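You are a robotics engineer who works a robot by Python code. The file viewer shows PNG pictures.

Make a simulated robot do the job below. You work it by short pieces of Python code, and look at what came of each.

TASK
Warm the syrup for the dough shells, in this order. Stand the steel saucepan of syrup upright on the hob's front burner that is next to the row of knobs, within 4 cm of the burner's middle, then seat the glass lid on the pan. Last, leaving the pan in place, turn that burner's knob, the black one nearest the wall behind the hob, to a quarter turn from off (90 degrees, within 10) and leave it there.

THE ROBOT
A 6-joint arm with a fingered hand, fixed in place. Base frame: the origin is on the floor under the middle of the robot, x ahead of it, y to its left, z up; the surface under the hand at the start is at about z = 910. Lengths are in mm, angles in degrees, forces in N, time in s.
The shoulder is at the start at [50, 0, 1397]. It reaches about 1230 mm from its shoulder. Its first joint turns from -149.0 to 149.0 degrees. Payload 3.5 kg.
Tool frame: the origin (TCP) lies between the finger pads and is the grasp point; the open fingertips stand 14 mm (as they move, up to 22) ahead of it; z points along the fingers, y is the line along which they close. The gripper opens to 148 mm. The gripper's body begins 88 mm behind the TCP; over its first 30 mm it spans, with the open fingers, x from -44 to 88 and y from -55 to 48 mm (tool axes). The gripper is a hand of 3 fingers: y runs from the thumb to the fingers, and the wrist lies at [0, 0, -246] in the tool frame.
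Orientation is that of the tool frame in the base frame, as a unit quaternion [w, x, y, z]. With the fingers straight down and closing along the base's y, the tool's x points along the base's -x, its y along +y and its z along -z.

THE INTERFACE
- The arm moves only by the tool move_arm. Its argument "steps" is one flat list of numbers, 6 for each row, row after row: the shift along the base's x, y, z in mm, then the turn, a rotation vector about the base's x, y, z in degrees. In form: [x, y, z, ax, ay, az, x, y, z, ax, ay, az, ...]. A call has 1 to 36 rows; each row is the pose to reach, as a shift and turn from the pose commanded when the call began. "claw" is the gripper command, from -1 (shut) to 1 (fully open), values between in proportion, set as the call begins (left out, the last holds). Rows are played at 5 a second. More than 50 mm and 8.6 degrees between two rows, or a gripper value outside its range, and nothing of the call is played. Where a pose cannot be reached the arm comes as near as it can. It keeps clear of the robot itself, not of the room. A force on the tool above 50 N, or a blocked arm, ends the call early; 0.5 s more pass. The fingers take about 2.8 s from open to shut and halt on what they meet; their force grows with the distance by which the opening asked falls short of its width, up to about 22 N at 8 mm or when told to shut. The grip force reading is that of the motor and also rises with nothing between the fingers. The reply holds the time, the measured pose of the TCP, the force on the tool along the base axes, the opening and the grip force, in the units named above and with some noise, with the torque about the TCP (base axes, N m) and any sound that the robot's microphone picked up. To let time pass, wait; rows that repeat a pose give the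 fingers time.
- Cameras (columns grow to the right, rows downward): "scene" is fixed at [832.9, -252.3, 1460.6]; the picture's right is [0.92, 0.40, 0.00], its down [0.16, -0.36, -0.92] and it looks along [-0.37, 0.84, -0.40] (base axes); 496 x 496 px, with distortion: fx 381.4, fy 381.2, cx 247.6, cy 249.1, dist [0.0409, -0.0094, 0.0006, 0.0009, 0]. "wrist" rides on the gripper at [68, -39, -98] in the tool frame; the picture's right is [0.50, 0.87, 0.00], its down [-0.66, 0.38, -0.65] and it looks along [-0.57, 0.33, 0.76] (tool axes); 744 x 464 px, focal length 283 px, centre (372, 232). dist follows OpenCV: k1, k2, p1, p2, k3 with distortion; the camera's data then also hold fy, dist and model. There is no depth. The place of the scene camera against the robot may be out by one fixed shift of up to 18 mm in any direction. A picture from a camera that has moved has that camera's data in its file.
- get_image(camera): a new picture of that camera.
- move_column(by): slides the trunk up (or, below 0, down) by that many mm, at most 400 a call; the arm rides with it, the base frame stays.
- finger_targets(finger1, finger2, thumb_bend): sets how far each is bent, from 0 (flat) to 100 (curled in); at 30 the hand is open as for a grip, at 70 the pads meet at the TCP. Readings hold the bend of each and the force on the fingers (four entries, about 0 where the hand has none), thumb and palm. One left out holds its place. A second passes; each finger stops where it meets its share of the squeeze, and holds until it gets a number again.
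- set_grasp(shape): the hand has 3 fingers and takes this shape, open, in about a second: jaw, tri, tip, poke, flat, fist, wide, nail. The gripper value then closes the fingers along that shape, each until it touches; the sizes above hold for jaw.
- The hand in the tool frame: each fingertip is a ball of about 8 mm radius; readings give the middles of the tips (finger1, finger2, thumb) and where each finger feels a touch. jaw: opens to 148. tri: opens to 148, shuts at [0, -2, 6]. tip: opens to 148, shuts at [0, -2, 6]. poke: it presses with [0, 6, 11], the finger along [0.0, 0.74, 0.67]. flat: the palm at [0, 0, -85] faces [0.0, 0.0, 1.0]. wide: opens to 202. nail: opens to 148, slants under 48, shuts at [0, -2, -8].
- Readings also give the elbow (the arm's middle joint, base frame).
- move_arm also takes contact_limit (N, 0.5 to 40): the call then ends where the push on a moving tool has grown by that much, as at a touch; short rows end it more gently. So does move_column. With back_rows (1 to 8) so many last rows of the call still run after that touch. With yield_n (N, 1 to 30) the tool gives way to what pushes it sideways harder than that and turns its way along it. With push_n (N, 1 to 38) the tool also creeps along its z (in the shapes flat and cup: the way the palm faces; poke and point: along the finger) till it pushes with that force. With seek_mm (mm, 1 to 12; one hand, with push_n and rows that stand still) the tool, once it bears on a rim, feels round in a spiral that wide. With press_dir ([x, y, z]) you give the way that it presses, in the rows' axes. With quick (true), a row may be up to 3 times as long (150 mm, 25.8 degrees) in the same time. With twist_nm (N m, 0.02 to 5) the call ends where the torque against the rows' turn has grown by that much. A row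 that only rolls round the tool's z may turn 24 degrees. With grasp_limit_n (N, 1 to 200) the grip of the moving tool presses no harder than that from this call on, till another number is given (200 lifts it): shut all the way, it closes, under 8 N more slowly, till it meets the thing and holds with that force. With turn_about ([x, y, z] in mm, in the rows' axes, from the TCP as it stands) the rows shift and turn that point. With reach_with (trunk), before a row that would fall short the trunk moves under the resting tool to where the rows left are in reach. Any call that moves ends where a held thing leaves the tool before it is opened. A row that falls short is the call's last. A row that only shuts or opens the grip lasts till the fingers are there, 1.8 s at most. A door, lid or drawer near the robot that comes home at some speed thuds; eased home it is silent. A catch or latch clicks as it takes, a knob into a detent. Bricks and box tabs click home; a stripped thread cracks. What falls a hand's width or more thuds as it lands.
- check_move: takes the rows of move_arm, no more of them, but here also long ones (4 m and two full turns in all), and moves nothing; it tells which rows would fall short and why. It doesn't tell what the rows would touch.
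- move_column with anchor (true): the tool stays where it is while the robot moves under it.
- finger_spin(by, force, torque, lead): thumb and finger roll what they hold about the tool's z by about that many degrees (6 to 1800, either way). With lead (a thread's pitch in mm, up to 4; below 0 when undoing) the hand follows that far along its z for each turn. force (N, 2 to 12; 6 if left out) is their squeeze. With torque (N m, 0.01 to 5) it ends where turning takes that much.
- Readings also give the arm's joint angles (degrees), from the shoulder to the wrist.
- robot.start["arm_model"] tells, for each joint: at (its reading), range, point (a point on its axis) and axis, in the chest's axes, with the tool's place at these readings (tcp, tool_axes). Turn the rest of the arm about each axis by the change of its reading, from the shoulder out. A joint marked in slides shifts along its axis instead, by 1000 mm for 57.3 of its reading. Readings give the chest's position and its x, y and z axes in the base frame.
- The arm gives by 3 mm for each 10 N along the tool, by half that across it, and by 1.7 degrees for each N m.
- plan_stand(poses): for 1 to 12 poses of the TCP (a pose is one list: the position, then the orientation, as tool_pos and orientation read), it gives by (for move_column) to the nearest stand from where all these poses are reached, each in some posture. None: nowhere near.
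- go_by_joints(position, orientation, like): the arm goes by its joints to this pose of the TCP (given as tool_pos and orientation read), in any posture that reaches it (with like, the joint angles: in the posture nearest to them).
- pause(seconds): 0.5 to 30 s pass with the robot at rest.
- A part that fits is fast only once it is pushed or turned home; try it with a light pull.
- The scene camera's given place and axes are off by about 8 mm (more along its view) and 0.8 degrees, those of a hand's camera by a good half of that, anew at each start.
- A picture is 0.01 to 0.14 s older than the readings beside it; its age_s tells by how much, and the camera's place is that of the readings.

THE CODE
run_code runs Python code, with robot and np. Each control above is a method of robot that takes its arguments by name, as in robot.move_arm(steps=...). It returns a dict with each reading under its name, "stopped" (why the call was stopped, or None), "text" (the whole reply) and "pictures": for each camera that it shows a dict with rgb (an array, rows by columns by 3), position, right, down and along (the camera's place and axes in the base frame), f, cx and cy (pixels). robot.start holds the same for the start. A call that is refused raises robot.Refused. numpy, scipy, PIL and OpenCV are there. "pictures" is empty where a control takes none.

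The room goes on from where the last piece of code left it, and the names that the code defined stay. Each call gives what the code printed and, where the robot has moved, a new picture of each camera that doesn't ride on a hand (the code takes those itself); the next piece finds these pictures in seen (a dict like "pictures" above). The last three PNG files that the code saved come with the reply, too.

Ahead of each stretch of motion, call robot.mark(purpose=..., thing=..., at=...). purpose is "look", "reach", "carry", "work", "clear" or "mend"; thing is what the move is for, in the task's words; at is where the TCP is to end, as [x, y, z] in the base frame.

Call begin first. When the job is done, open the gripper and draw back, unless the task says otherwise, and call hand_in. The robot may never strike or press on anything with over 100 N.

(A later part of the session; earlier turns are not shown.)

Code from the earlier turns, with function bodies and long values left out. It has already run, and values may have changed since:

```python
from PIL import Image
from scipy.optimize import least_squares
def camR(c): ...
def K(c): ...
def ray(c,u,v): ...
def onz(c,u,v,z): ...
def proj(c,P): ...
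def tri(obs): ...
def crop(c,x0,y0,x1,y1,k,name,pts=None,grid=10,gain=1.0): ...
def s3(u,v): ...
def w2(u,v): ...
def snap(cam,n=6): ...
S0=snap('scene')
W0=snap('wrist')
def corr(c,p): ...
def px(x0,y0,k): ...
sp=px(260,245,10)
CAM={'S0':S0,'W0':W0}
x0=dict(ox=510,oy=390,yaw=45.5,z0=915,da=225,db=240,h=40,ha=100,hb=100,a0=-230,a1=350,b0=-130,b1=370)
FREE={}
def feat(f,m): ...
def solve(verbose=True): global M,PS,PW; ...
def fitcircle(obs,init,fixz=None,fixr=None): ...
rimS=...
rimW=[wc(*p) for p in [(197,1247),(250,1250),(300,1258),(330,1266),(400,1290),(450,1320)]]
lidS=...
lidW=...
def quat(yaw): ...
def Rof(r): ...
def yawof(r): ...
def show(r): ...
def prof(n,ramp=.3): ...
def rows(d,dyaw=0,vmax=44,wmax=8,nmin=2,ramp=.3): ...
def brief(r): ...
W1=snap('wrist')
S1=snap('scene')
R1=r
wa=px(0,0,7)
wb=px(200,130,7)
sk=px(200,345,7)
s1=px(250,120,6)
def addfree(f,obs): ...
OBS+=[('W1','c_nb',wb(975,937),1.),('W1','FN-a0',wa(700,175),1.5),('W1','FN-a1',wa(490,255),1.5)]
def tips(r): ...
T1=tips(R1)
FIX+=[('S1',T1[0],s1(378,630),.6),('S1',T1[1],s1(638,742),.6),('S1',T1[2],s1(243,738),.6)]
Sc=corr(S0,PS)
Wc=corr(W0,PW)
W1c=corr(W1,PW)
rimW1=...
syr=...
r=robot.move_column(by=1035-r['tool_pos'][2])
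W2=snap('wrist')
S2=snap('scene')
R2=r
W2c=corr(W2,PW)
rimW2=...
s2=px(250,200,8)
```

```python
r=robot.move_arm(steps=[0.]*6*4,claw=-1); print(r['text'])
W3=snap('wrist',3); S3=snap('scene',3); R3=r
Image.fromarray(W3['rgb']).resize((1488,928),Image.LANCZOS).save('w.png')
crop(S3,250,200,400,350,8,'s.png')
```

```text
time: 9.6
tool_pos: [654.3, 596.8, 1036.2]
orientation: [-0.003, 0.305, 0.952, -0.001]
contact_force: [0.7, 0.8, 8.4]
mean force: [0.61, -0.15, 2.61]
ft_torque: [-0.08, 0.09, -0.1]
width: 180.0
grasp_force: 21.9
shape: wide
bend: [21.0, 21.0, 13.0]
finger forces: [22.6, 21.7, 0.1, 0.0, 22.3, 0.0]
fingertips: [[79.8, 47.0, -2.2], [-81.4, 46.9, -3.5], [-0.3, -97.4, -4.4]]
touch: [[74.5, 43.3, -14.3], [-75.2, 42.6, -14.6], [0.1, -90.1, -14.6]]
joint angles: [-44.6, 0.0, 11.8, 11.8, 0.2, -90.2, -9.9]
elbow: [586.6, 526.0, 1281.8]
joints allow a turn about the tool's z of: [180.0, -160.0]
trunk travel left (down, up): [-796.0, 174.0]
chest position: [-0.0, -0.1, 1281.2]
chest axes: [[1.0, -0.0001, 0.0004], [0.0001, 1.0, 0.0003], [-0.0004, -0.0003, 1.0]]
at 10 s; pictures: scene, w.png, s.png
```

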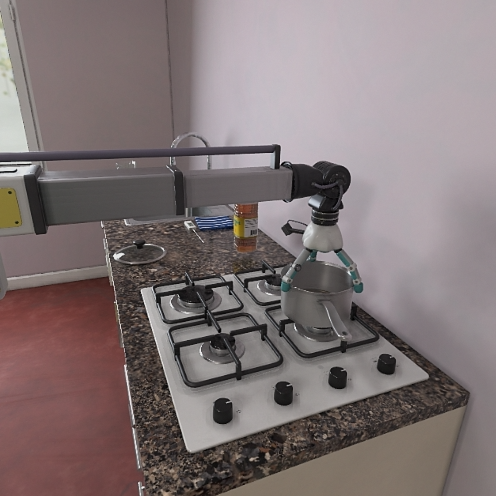

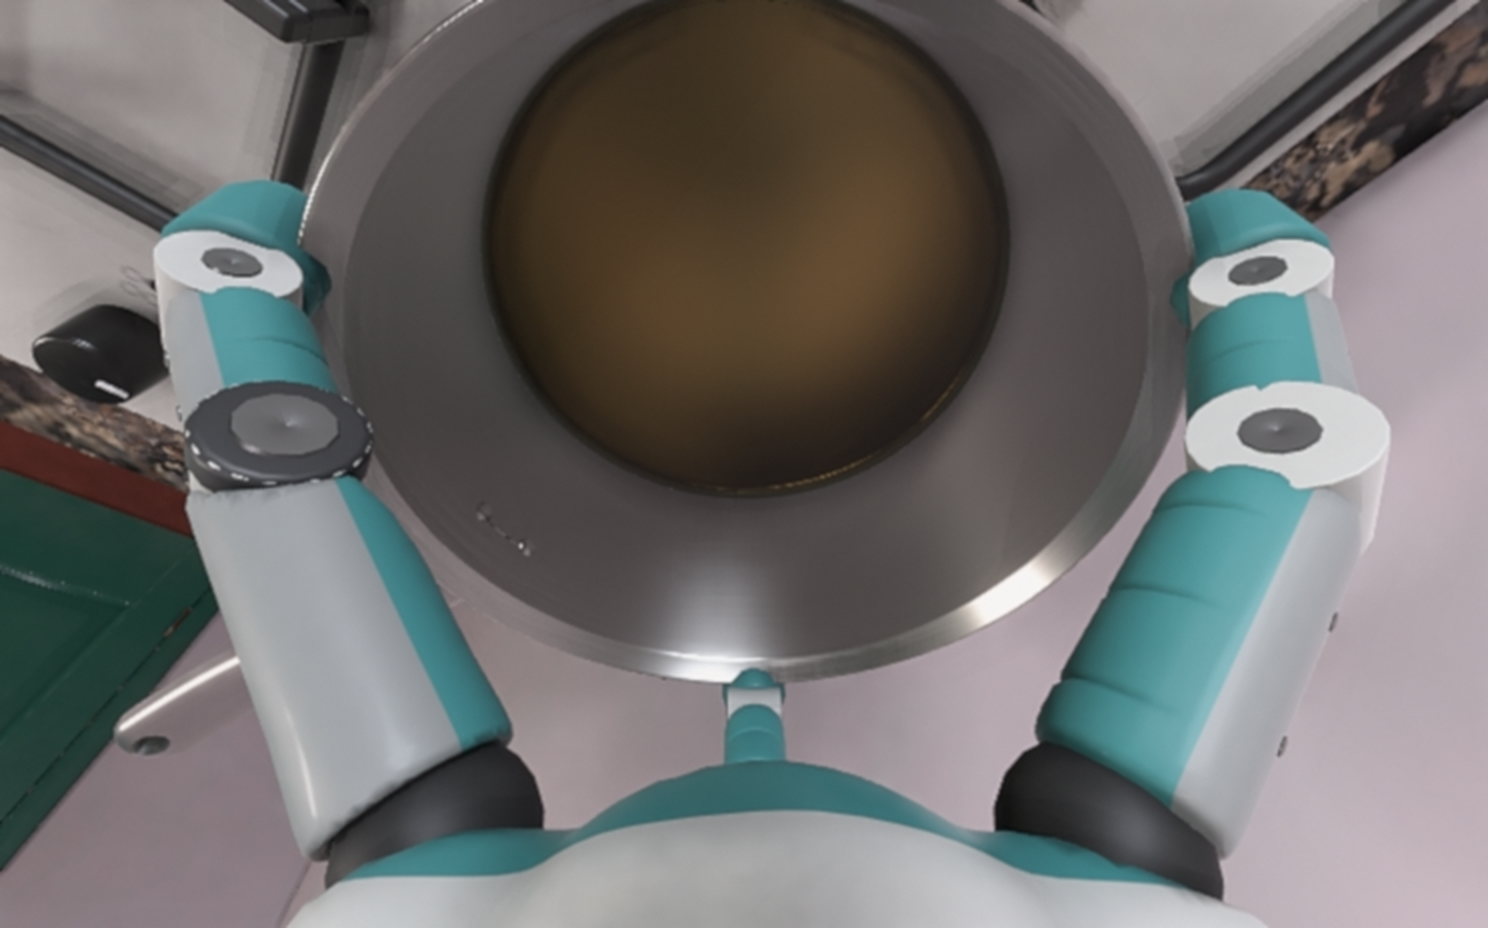

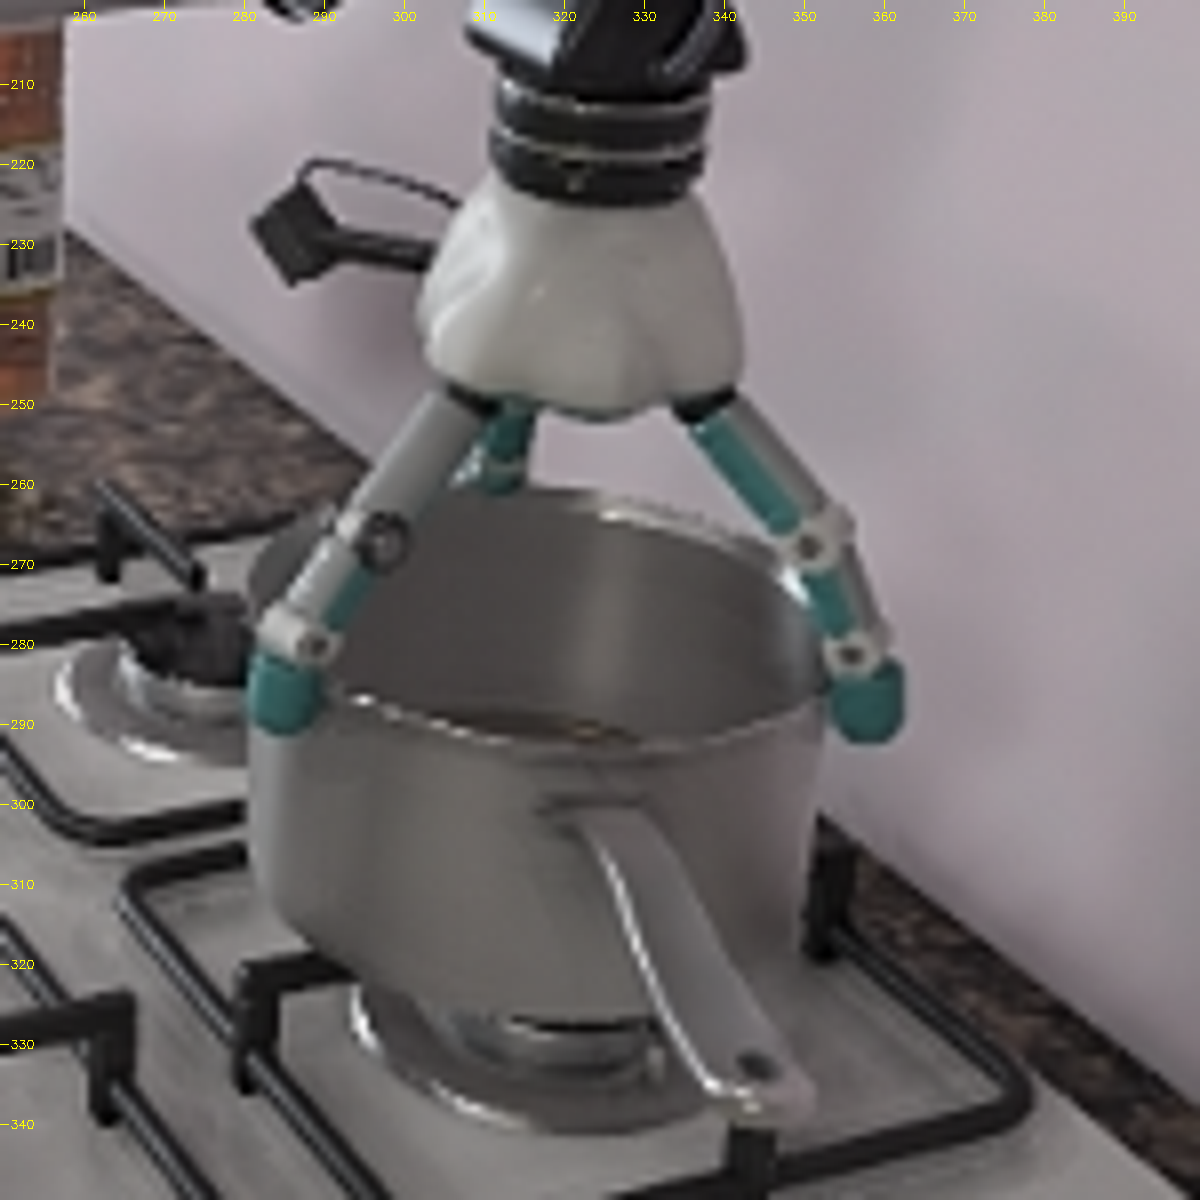

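```python
robot.mark(purpose='carry',thing='steel saucepan of syrup',at=[492,409,1036])
r=robot.move_column(by=25); print(r['text'])
W4=snap('wrist',3); S4=snap('scene',3); R4=r
Image.fromarray(W4['rgb']).resize((1488,928),Image.LANCZOS).save('w.png')
crop(S4,250,200,400,350,8,'s.png')
```

```text
time: 10.9
tool_pos: [654.3, 597.4, 1059.4]
orientation: [0.002, 0.306, 0.952, 0.0]
contact_force: [1.8, -0.7, 0.6]
ft_torque: [0.02, -0.09, 0.02]
width: 52.6
grasp_force: 22.1
shape: wide
bend: [62.0, 60.0, 54.0]
finger forces: [0.0, 1.9, 0.1, 0.0, 0.1, 0.0]
fingertips: [[21.0, 12.1, 3.1], [-24.3, 13.8, 3.9], [0.7, -36.4, 5.5]]
touch: [-, [-19.3, 10.0, 4.3], -]
joint angles: [-44.7, 0.0, 11.7, 11.7, -0.2, -89.9, -9.8]
elbow: [582.8, 527.3, 1303.7]
trunk travel left (down, up): [-820.0, 150.0]
chest position: [1.4, 0.4, 1306.0]
chest axes: [[1.0, 0.0001, -0.0001], [-0.0001, 1.0, -0.0001], [0.0001, 0.0001, 1.0]]
stopped: the held thing left the tool; the commanded pose is now the measured one
at 11 s; pictures: scene, w.png, s.png
```

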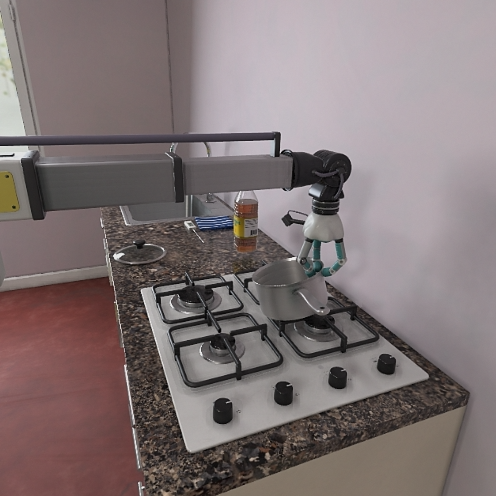

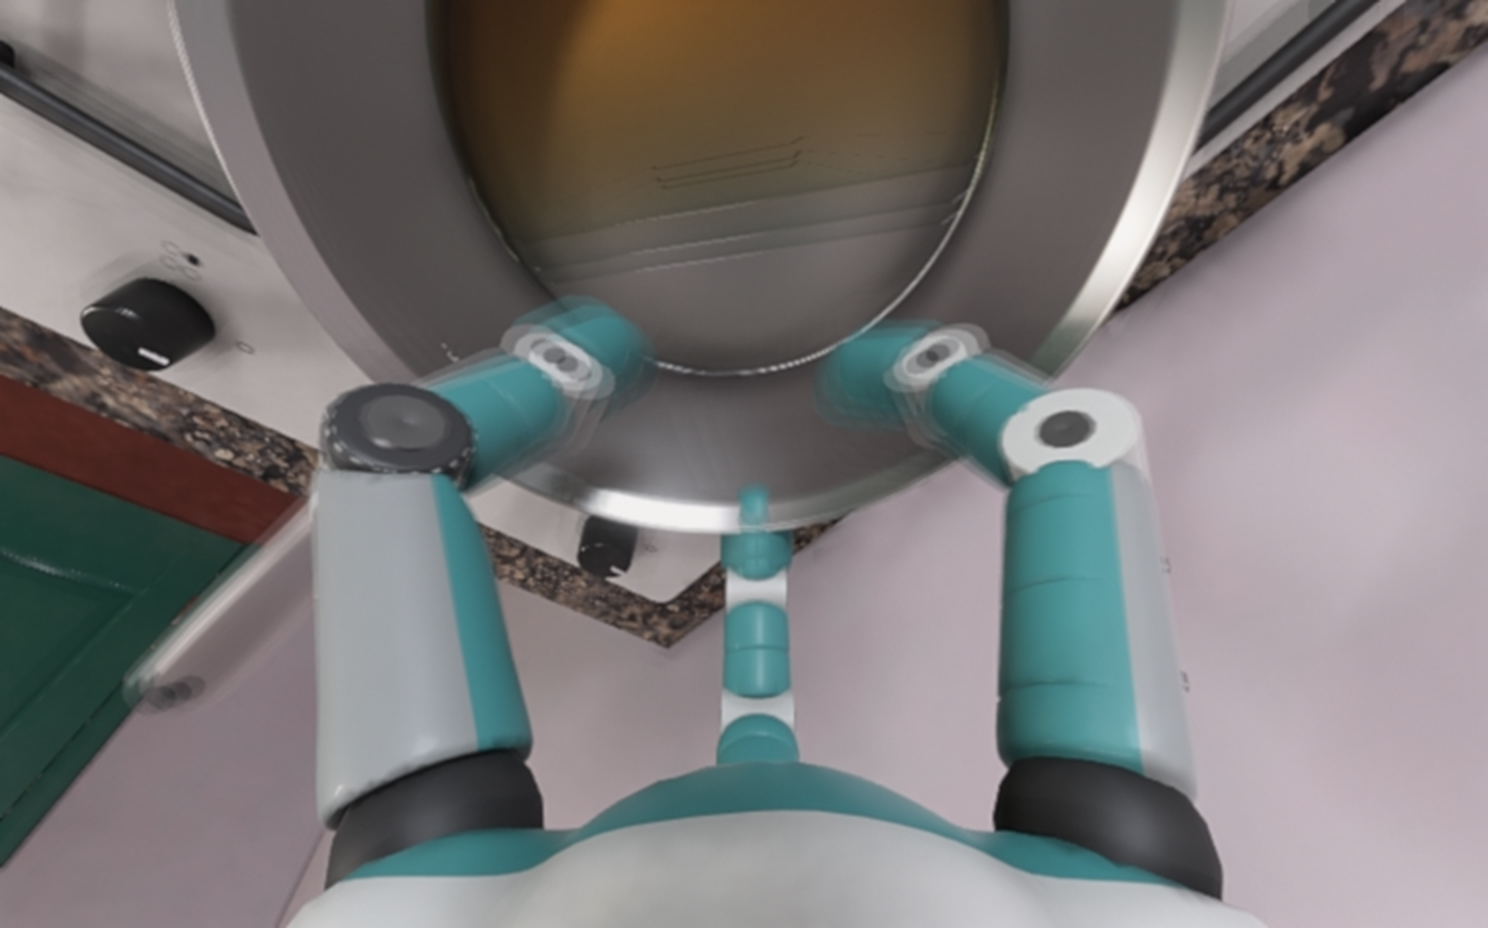

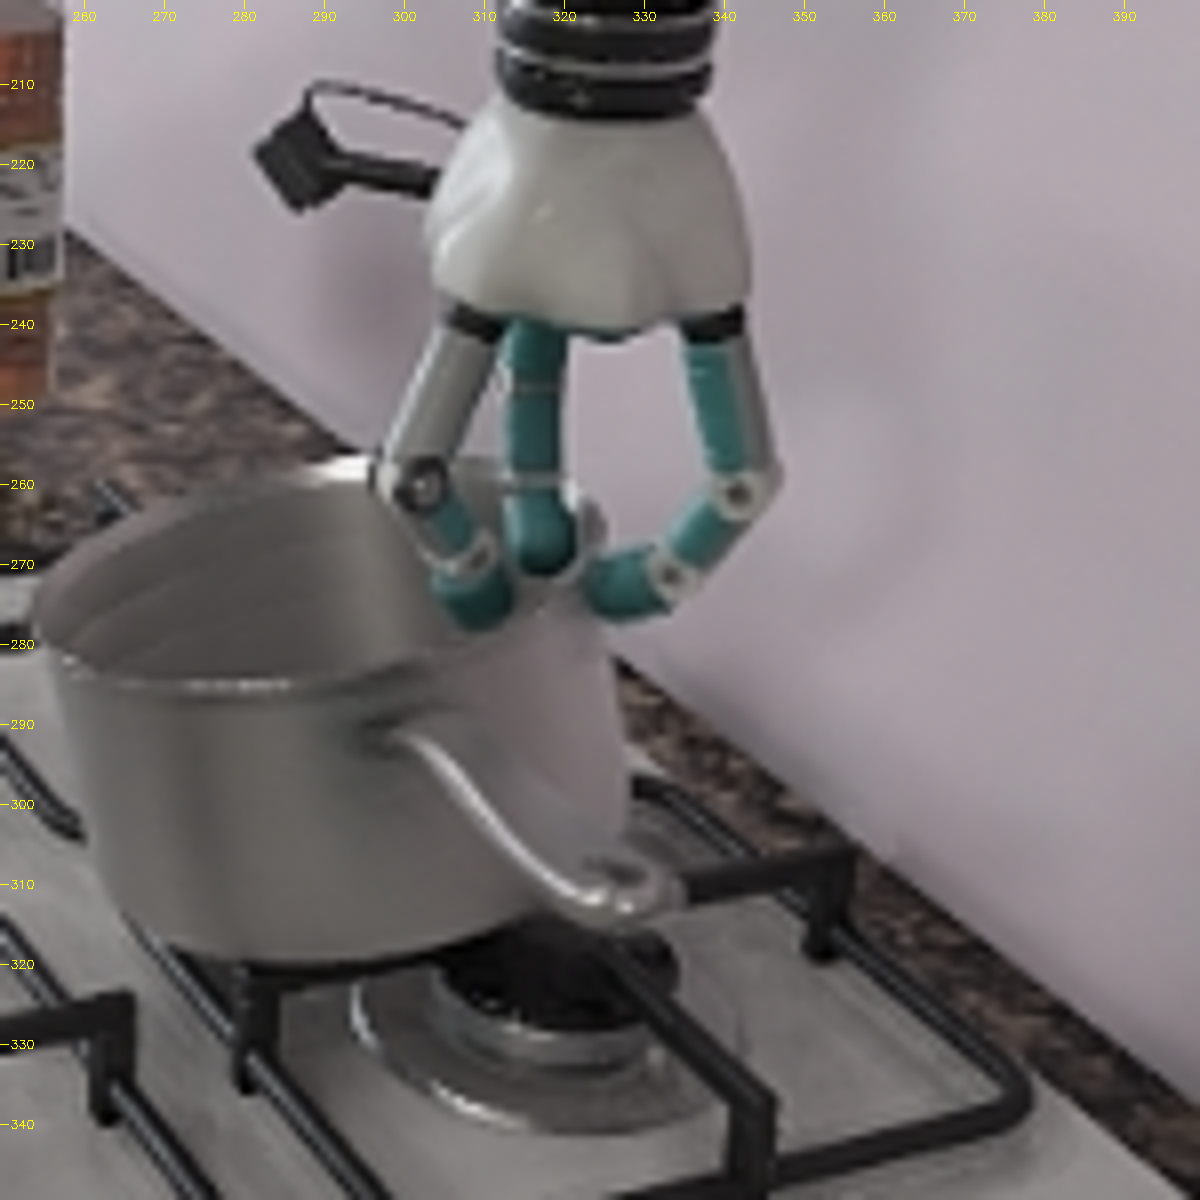

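```python
r=robot.pause(seconds=0.5); print(r['text'])
W4=snap('wrist',3); S4=snap('scene',6); R4=r
Image.fromarray(W4['rgb']).resize((1488,928),Image.LANCZOS).save('w.png')
crop(S4,220,215,380,365,8,'s.png',gain=1.2)
```

```text
time: 11.7
tool_pos: [655.5, 596.5, 1060.5]
orientation: [0.002, 0.306, 0.952, 0.0]
contact_force: [1.7, -1.9, 1.4]
mean force: [1.5, -1.54, 1.4]
ft_torque: [0.0, 0.01, 0.0]
width: 14.8
grasp_force: 22.1
shape: wide
bend: [73.0, 71.0, 67.0]
finger forces: [0.0, 11.7, 0.0, 0.0, 0.0, 0.1]
fingertips: [[6.6, -0.1, -1.7], [-8.5, 3.0, 0.5], [-0.4, -8.8, 2.1]]
touch: [-, [-3.7, -0.7, 1.5], -]
joint angles: [-44.6, 0.0, 11.7, 11.7, -0.2, -89.9, -9.8]
elbow: [586.2, 525.6, 1304.0]
trunk travel left (down, up): [-820.0, 150.0]
chest position: [1.4, 0.2, 1306.1]
chest axes: [[1.0, -0.0002, 0.0], [0.0002, 1.0, 0.0001], [0.0, -0.0001, 1.0]]
at 12 s; pictures: scene, w.png, s.png
```

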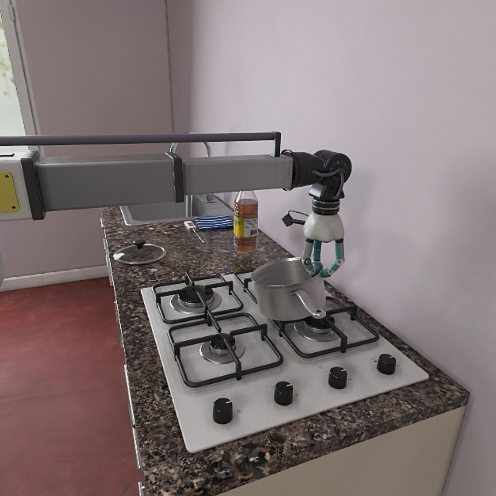

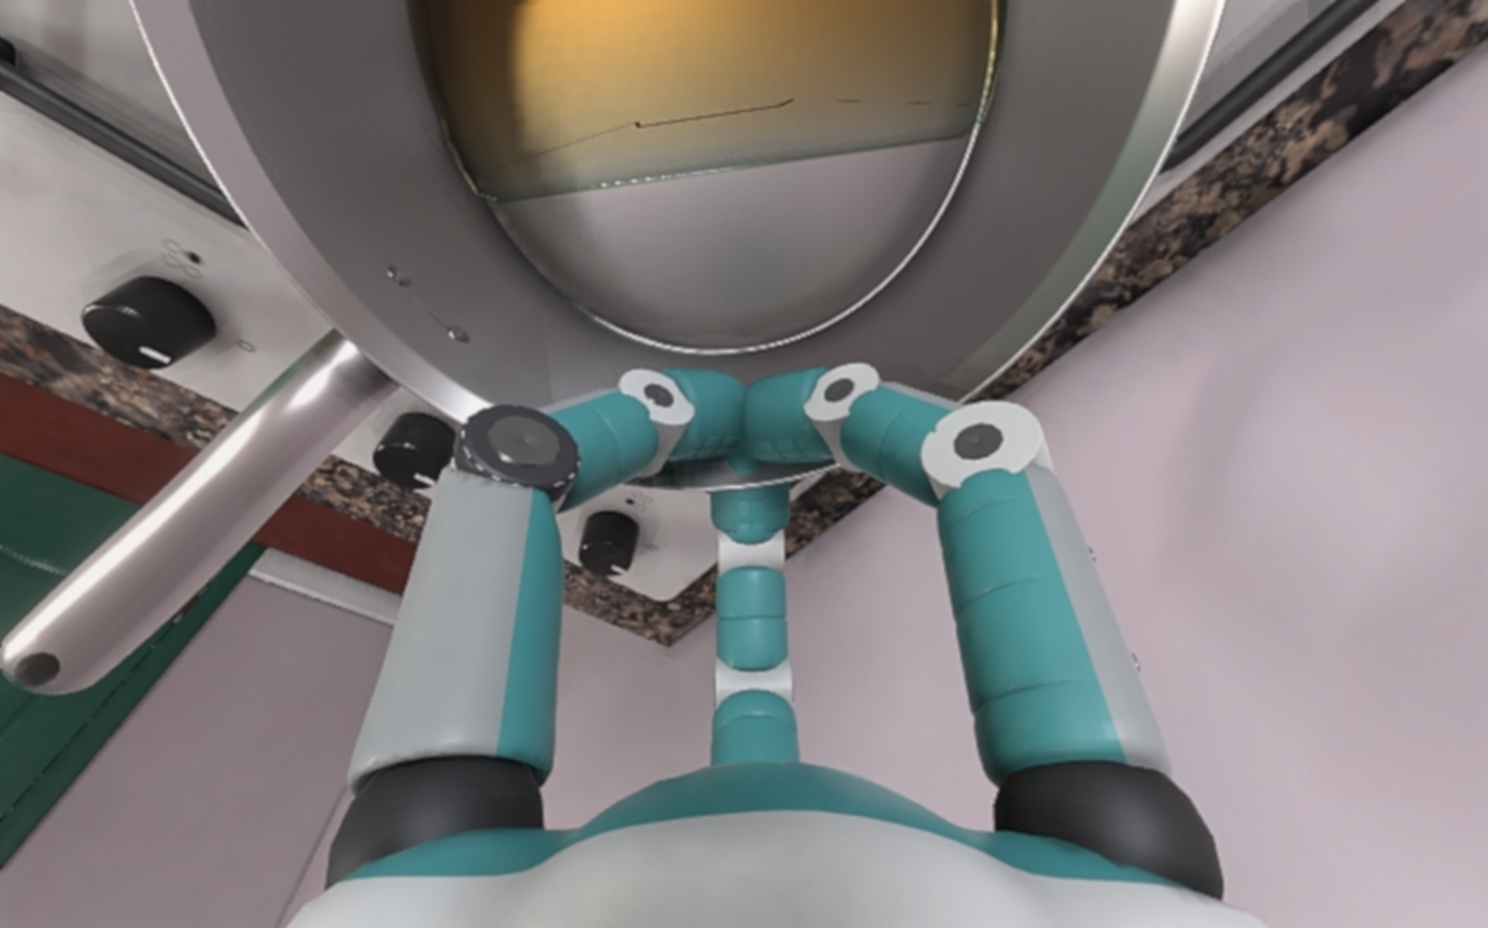

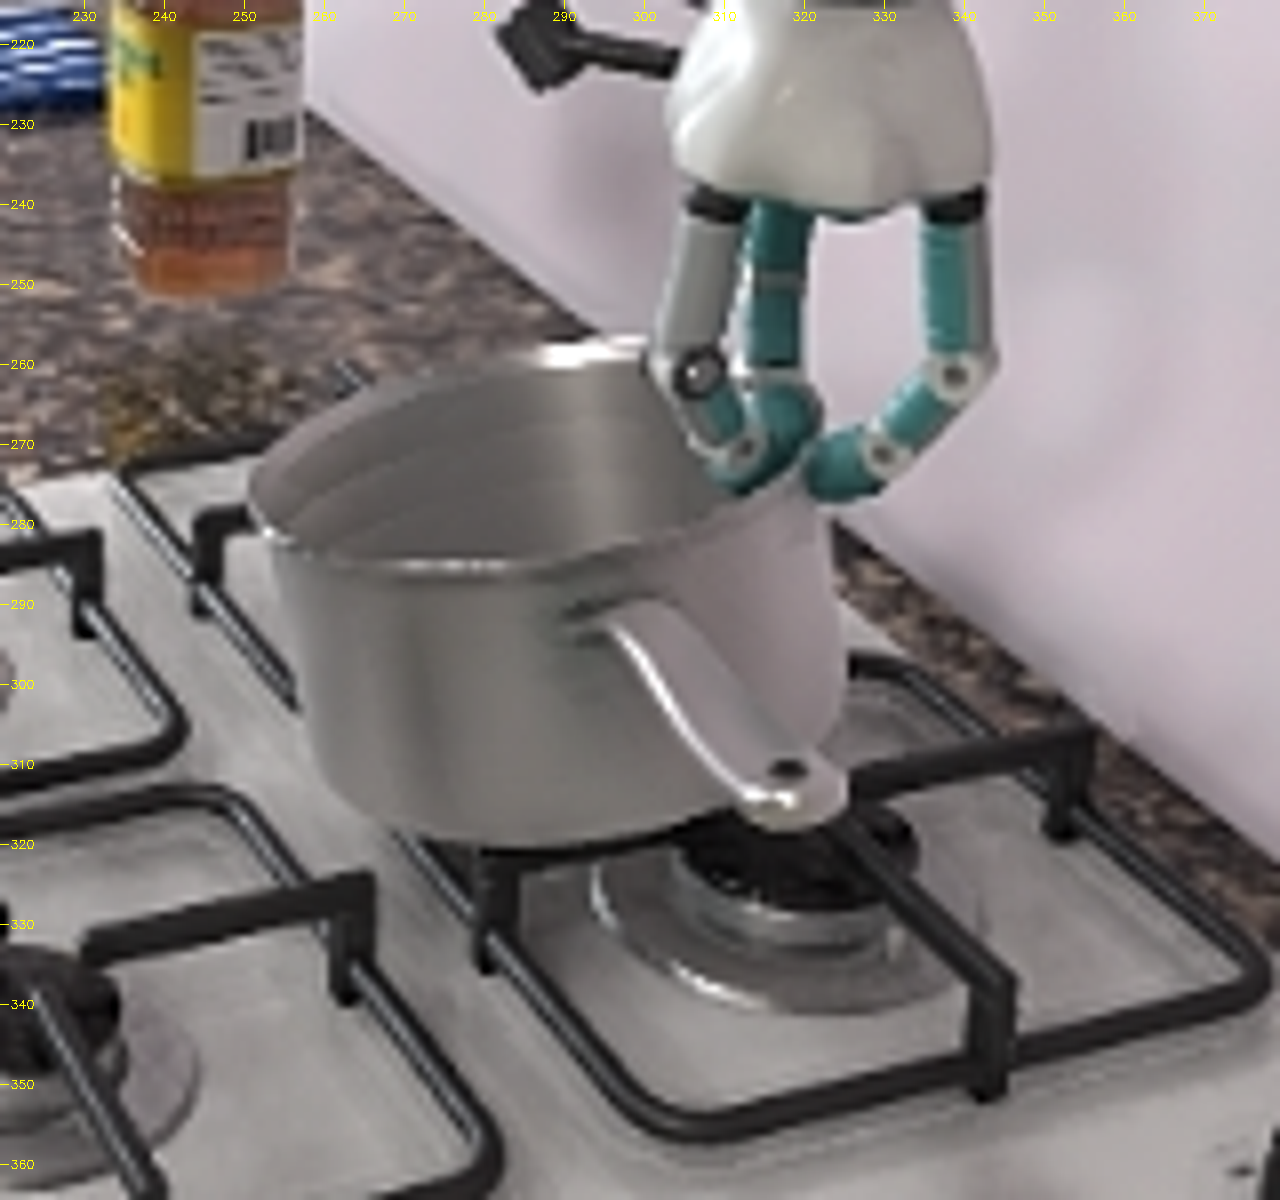

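```python
def circ_pts(C,n,R,N=360):
    n=n/np.linalg.norm(n); e1=np.cross([0,1,0],n); e1/=np.linalg.norm(e1); e2=np.cross(n,e1)
    t=np.linspace(0,2*np.pi,N+1); return C+R*(np.outer(np.cos(t),e1)+np.outer(np.sin(t),e2))
def poly_d(q,p):
    a=q[:-1];d=q[1:]-a; t=np.clip(((p-a)*d).sum(1)/(d*d).sum(1),0,1); e=p-(a+t[:,None]*d); i=np.argmin((e*e).sum(1))
    return (d[i,0]*e[i,1]-d[i,1]*e[i,0])/np.linalg.norm(d[i])
def fit3d(obs,init,R):
    def res(x):
        P=circ_pts(x[:3],np.array([x[3],x[4],1.]),R); r=[]
        for c,pts,s in obs:
            ok=((P-c['position'])@c['along'])>15
            q=proj(c,P); q[~ok]=1e4+np.arange((~ok).sum())[:,None]
            r+=[poly_d(q,np.array(p))/s for p in pts]
        return np.array(r)
    o=least_squares(res,init,x_scale=[1,1,1,.01,.01]); x=o.x
    print('centre',x[:3],'tilt',round(np.degrees(np.arctan(np.hypot(x[3],x[4]))),1),'toward',round(np.degrees(np.arctan2(x[4],x[3])),1),'rms',np.sqrt(np.mean(o.fun**2)).round(2))
    return x
W4c=corr(W4,PW); s4=px(220,215,8)
rS=[s4(*p) for p in [(245,497),(275,447),(350,398),(450,360),(550,341),(630,336),(265,535),(330,562),(430,574),(540,569),(620,548),(700,516)]]
rW=[w2(*p)[1:] for p in [(130,3),(165,100),(225,205),(300,298),(390,375),(460,420),(660,486),(730,492),(800,478),(1000,400),(1080,308),(1150,200),(1200,90),(1224,3)]]
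x=fit3d([(Sc,rS,.5),(W4c,rW,1.5)],[570,605,1040,-.25,0],88.5)
n=np.r_[x[3:5],1]; n/=np.linalg.norm(n); Cb=x[:3]-n*96.5; print('bottom centre',Cb)
t=np.radians(M['yaw']); B=np.array([np.cos(t),np.sin(t),0]);A=np.array([-np.sin(t),np.cos(t),0]); BN=feat('BN',M); FN=feat('FN',M)
ab=lambda P,O=BN:np.array([(P-O)@A,(P-O)@B,P[2]])
P=circ_pts(Cb,n,78,24); print('a,b,z of bottom centre',ab(Cb)); 
for p in P[:-1]: print(ab(p))
print('handle hole',tri([(Sc,*s4(788,768)),(W4c,*w2(38,668)[1:])]), 'before',tri([(Sc,*sp(845,882)),(W2c,*w2(146,750)[1:])]))
print(tips(R4))
```

```text
centre [ 576.4  591.2 1047.4] tilt 13.6 toward -173.3 rms 1.68
bottom centre [598.9 593.9 953.6]
a,b,z of bottom centre [ 54.1 -43.1 953.6]
[  0.3  10.3 971.8]
[ 16.4  22.7 971.8]
[ 35.1  30.6 970.5]
[ 55.2  33.5 968. ]
[ 75.1  31.2 964.5]
[ 93.6  23.8 960.4]
[109.4  11.9 955.7]
[121.5  -3.8 950.9]
[128.9 -22.2 946.3]
[131.3 -42.  942.2]
[128.4 -61.9 938.9]
[120.4 -80.5 936.5]
[108.  -96.5 935.4]
[  91.8 -109.   935.4]
[  73.1 -116.9  936.8]
[  53.1 -119.8  939.2]
[  33.2 -117.4  942.7]
[  14.7 -110.1  946.9]
[ -1.2 -98.1 951.5]
[-13.2 -82.4 956.3]
[-20.7 -64.  960.9]
[-23.  -44.2 965. ]
[-20.1 -24.3 968.4]
[-12.2  -5.8 970.7]
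handle hole (array([ 702.3,  386.8, 1078.1]), [0.2, 0.2]) before (array([ 754.4,  375.7, 1052.4]), [0.5, 0.5])
[[ 650.1  600.3 1062.2]
 [ 664.2  594.  1060. ]
 [ 650.7  589.1 1058.4]]
at 12 s; pictures: none, as the robot has not moved
```

```python
robot.mark(purpose='mend',thing='steel saucepan of syrup',at=[735,592,1042])
r=robot.move_arm(steps=rows([35,-2,0],vmax=5),contact_limit=15); print(r['text'])
W5=snap('wrist',3); S5=snap('scene',4); R5=r
Image.fromarray(W5['rgb']).resize((1488,928),Image.LANCZOS).save('w.png')
crop(S5,230,215,390,365,8,'s.png',gain=1.2)
```

```text
time: 14.1
tool_pos: [691.7, 596.6, 1058.9]
orientation: [0.001, 0.307, 0.952, 0.0]
contact_force: [-1.2, 1.1, 0.2]
ft_torque: [0.03, 0.01, -0.05]
width: 13.4
grasp_force: 21.9
shape: wide
bend: [73.0, 71.0, 67.0]
finger forces: [0.0, 17.5, 0.0, 0.0, 20.3, 0.0]
fingertips: [[4.8, 0.3, 0.7], [-7.7, 2.4, 1.9], [-0.3, -8.9, 3.6]]
touch: [-, [-3.6, 1.5, 3.5], [-0.3, -6.0, 1.9]]
joint angles: [-42.9, 0.0, 12.4, 12.4, -0.1, -89.9, -11.4]
elbow: [617.6, 524.2, 1306.3]
joints allow a turn about the tool's z of: [180.0, -160.0]
trunk travel left (down, up): [-820.0, 150.0]
chest position: [1.5, 0.8, 1306.0]
chest axes: [[1.0, -0.0001, -0.0002], [0.0001, 1.0, -0.0004], [0.0002, 0.0004, 1.0]]
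at 14 s; pictures: scene, w.png, s.png
```

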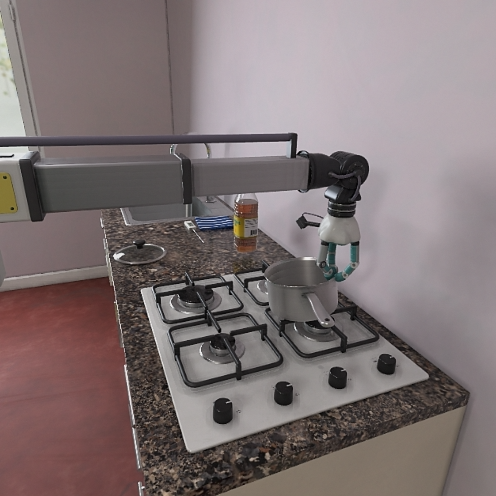

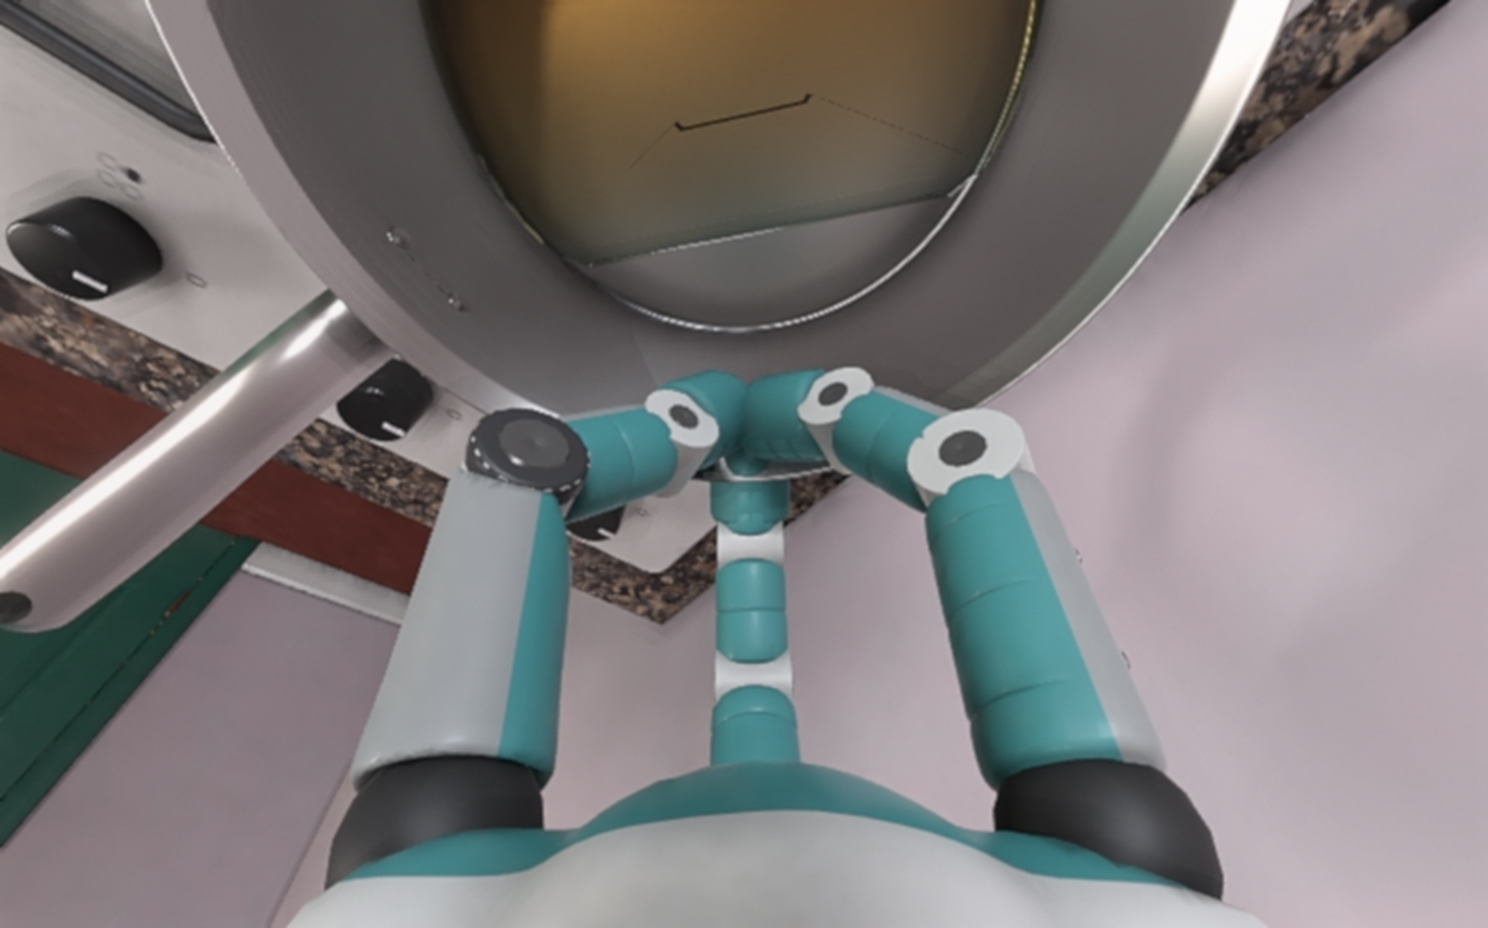

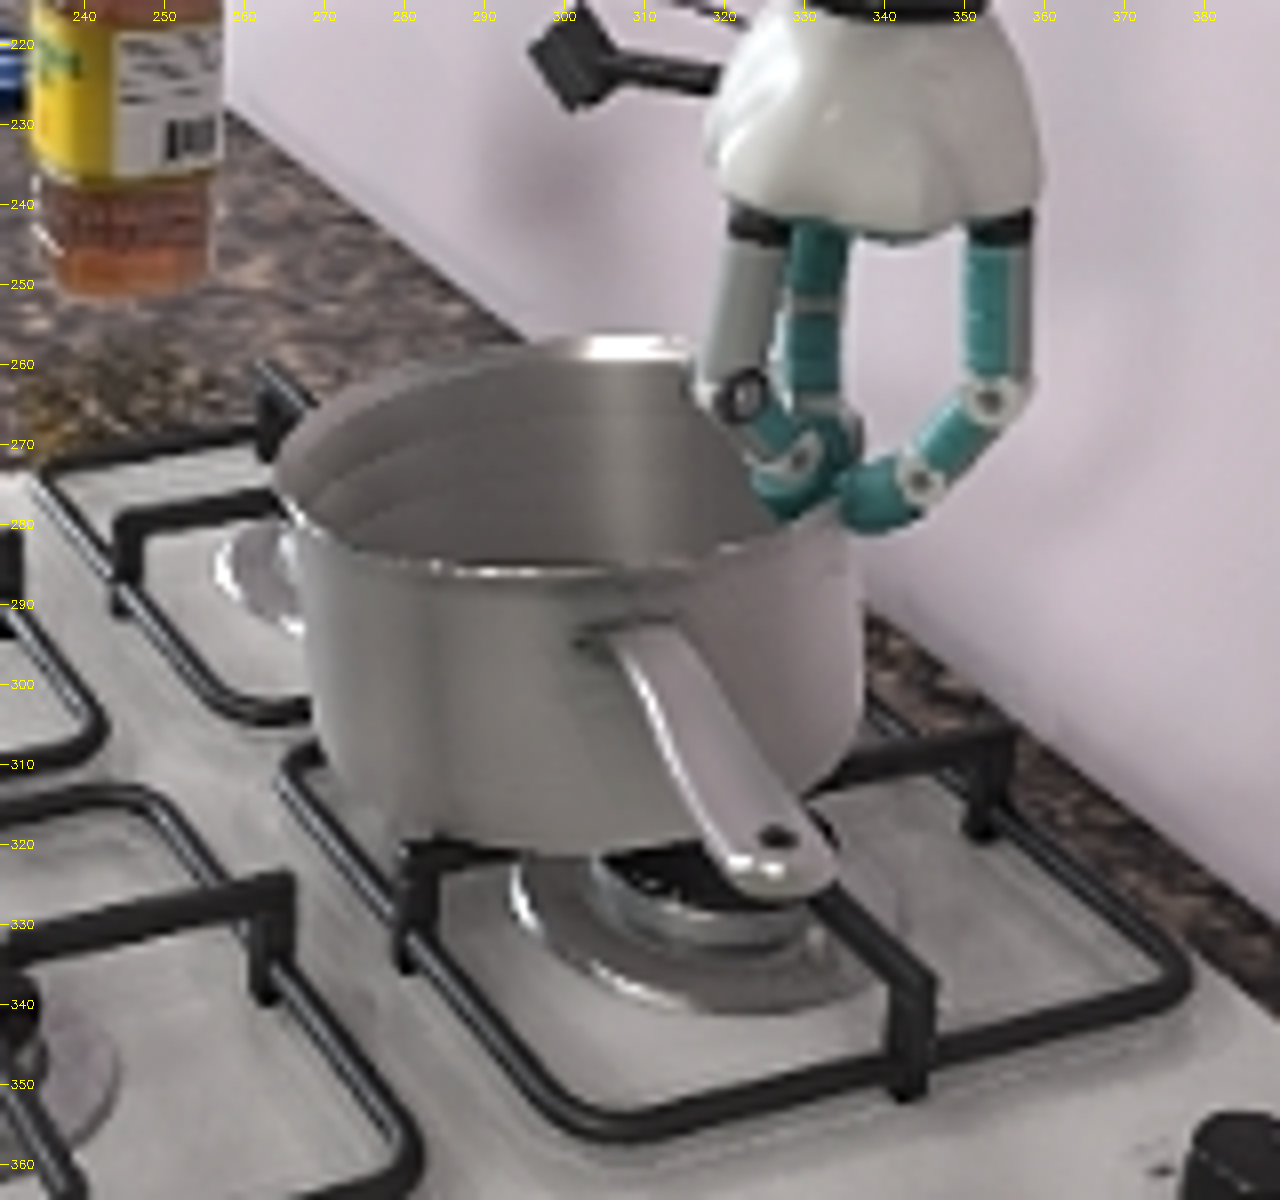

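```python
r=robot.move_arm(steps=rows([48,-4,0],vmax=5)+[48,-4,0,0,0,0]*2,contact_limit=15); print(r['text'])
W5=snap('wrist',3); S5=snap('scene',4); R5=r
Image.fromarray(W5['rgb']).resize((1488,928),Image.LANCZOS).save('w.png')
crop(S5,240,215,400,365,8,'s.png',gain=1.2)
```

```text
time: 17.5
tool_pos: [737.8, 591.4, 1058.9]
orientation: [0.001, 0.306, 0.952, 0.001]
contact_force: [-1.1, 0.7, -0.6]
mean force: [-0.71, 0.48, 0.04]
ft_torque: [0.02, -0.01, -0.01]
width: 13.2
grasp_force: 15.2
shape: wide
bend: [73.0, 71.0, 67.0]
finger forces: [0.0, 11.7, 0.0, 0.0, 14.0, 0.1]
fingertips: [[5.5, 0.6, 1.2], [-9.4, 3.3, 2.6], [-0.3, -8.9, 3.6]]
touch: [-, [-3.9, 0.7, 2.5], [-0.7, -5.3, 1.5]]
joint angles: [-40.7, 0.0, 13.4, 13.4, -0.1, -89.9, -13.7]
elbow: [662.4, 526.1, 1305.1]
joints allow a turn about the tool's z of: [180.0, -150.0]
trunk travel left (down, up): [-820.0, 150.0]
chest position: [1.6, 0.8, 1305.5]
chest axes: [[1.0, 0.0, -0.0002], [0.0, 1.0, -0.0004], [0.0002, 0.0004, 1.0]]
at 18 s; pictures: scene, w.png, s.png
```

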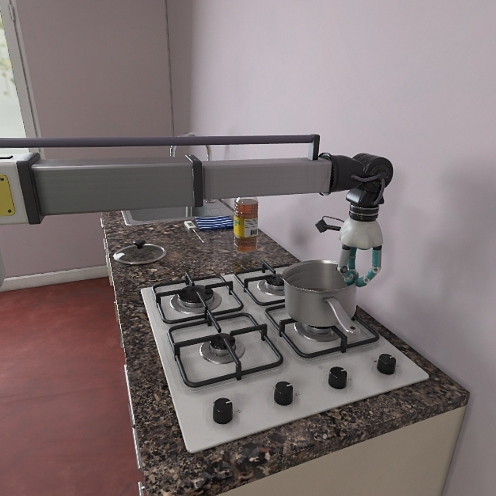

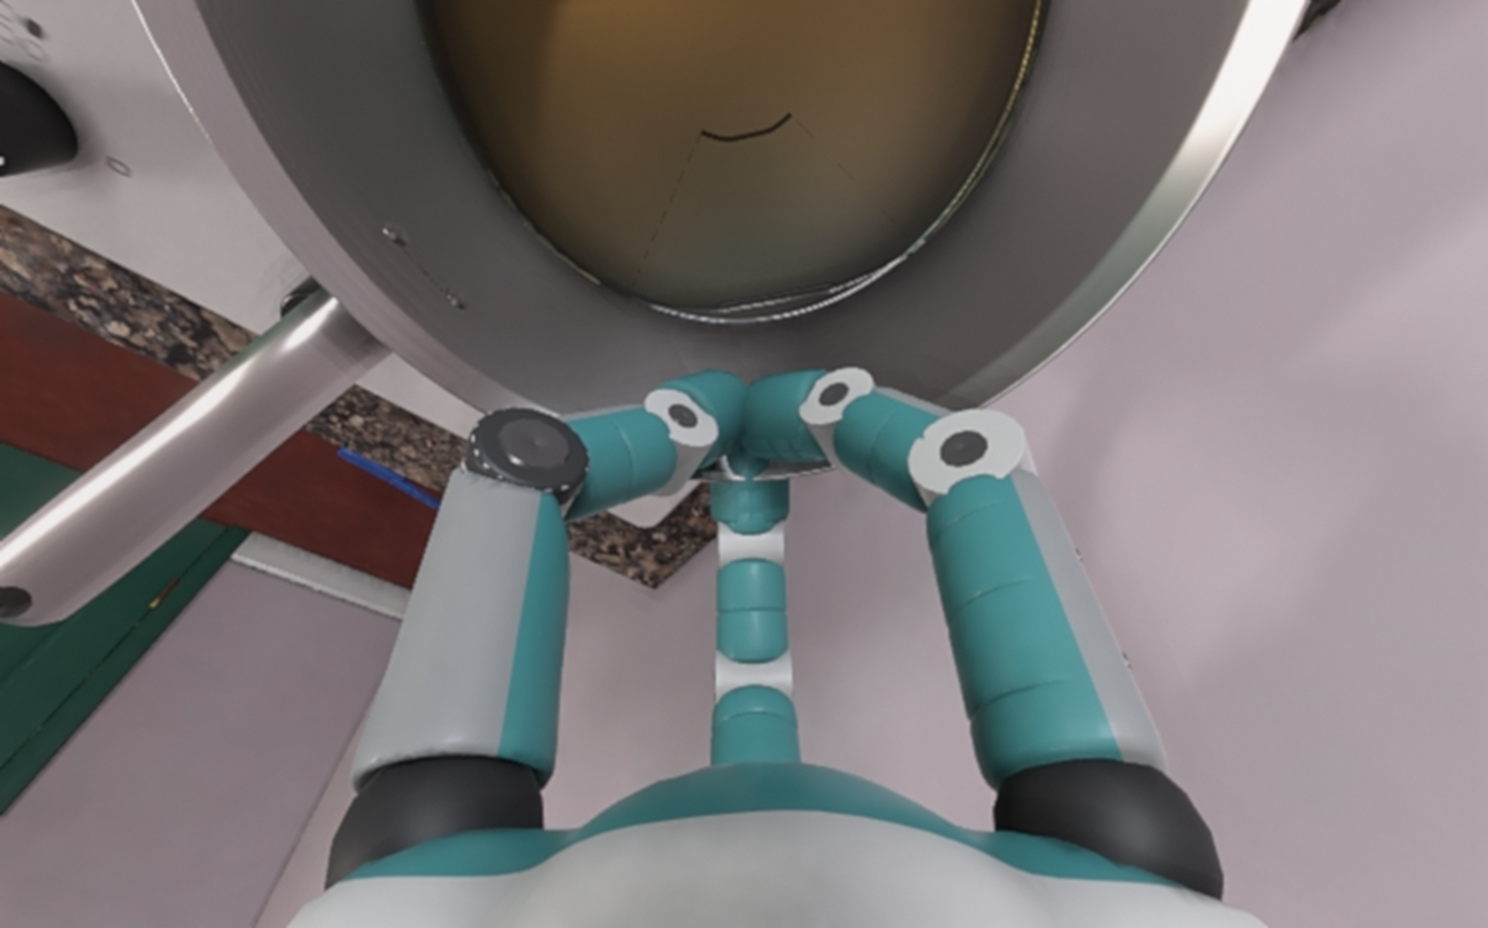

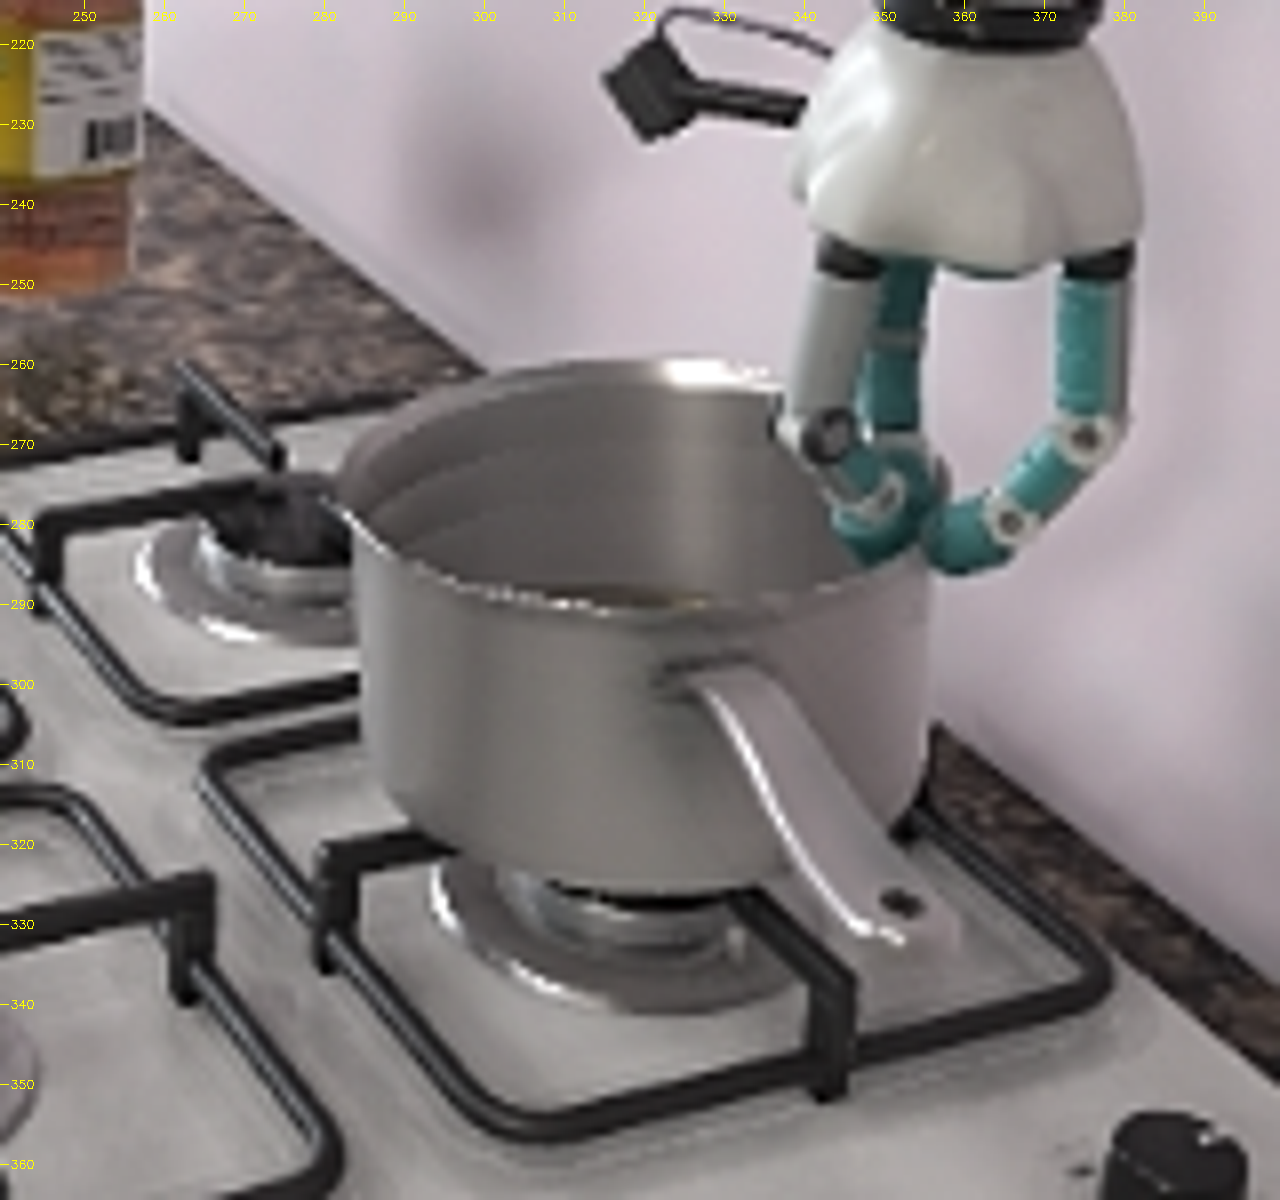

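```python
W5c=corr(W5,PW); s5=px(240,215,8)
rS=[s5(*p) for p in [(332,487),(355,440),(420,398),(520,368),(620,359),(720,362),(345,513),(420,570),(520,602),(620,614),(720,610),(820,593)]]
rW=[w2(*p)[1:] for p in [(132,3),(190,110),(250,205),(330,295),(400,358),(480,412),(700,474),(750,481),(820,472),(1000,402),(1080,333),(1170,236),(1240,135),(1305,8)]]
x=fit3d([(Sc,rS,.5),(W5c,rW,1.5)],[655,595,1055,-.1,0],88.5)
n=np.r_[x[3:5],1]; n/=np.linalg.norm(n); Cb=x[:3]-n*96.5; print('bottom centre',Cb,ab(Cb))
P=circ_pts(Cb,n,78,12)
for p in P[:-1]: print(ab(p))
```

```text
centre [ 657.2  593.  1053.9] tilt 6.1 toward -166.0 rms 0.81
bottom centre [667.1 595.4 957.9] [  6.8   6.  957.9]
[-48.2  60.7 965.9]
[-13.3  80.9 965.9]
[ 27.   81.1 963.7]
[ 61.9  61.2 959.9]
[ 82.1  26.5 955.6]
[ 82.1 -13.7 952. ]
[ 61.9 -48.6 949.9]
[ 27.  -68.9 950. ]
[-13.3 -69.1 952.2]
[-48.2 -49.2 955.9]
[-68.4 -14.5 960.2]
[-68.4  25.7 963.9]
at 18 s; pictures: none, as the robot has not moved
```

```python
r=robot.move_column(by=-16,contact_limit=6); print(r['text'])
W6=snap('wrist',3); S6=snap('scene',4); R6=r
Image.fromarray(W6['rgb']).resize((1488,928),Image.LANCZOS).save('w.png')
crop(S6,240,215,400,365,8,'s.png',gain=1.2)
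```

```text
time: 19.3
tool_pos: [739.1, 591.7, 1045.3]
orientation: [0.001, 0.306, 0.952, 0.0]
contact_force: [1.8, -0.8, 0.0]
ft_torque: [-0.02, 0.01, -0.02]
width: 13.2
grasp_force: 18.9
shape: wide
bend: [73.0, 71.0, 67.0]
finger forces: [0.1, 15.4, 0.1, 0.0, 0.1, 0.1]
fingertips: [[5.5, 0.6, 1.2], [-8.3, 3.9, 2.2], [-0.3, -8.9, 3.6]]
touch: [-, [-3.5, 0.8, 3.1], -]
joint angles: [-40.7, 0.0, 13.4, 13.4, -0.1, -89.9, -13.7]
elbow: [661.9, 523.9, 1290.6]
trunk travel left (down, up): [-806.0, 164.0]
chest position: [1.2, 0.6, 1291.7]
chest axes: [[1.0, -0.0001, -0.0002], [0.0001, 1.0, -0.0001], [0.0002, 0.0001, 1.0]]
stopped: the force on the tool changed by as much as was asked; the commanded pose is now the measured one
at 19 s; pictures: scene, w.png, s.png
```

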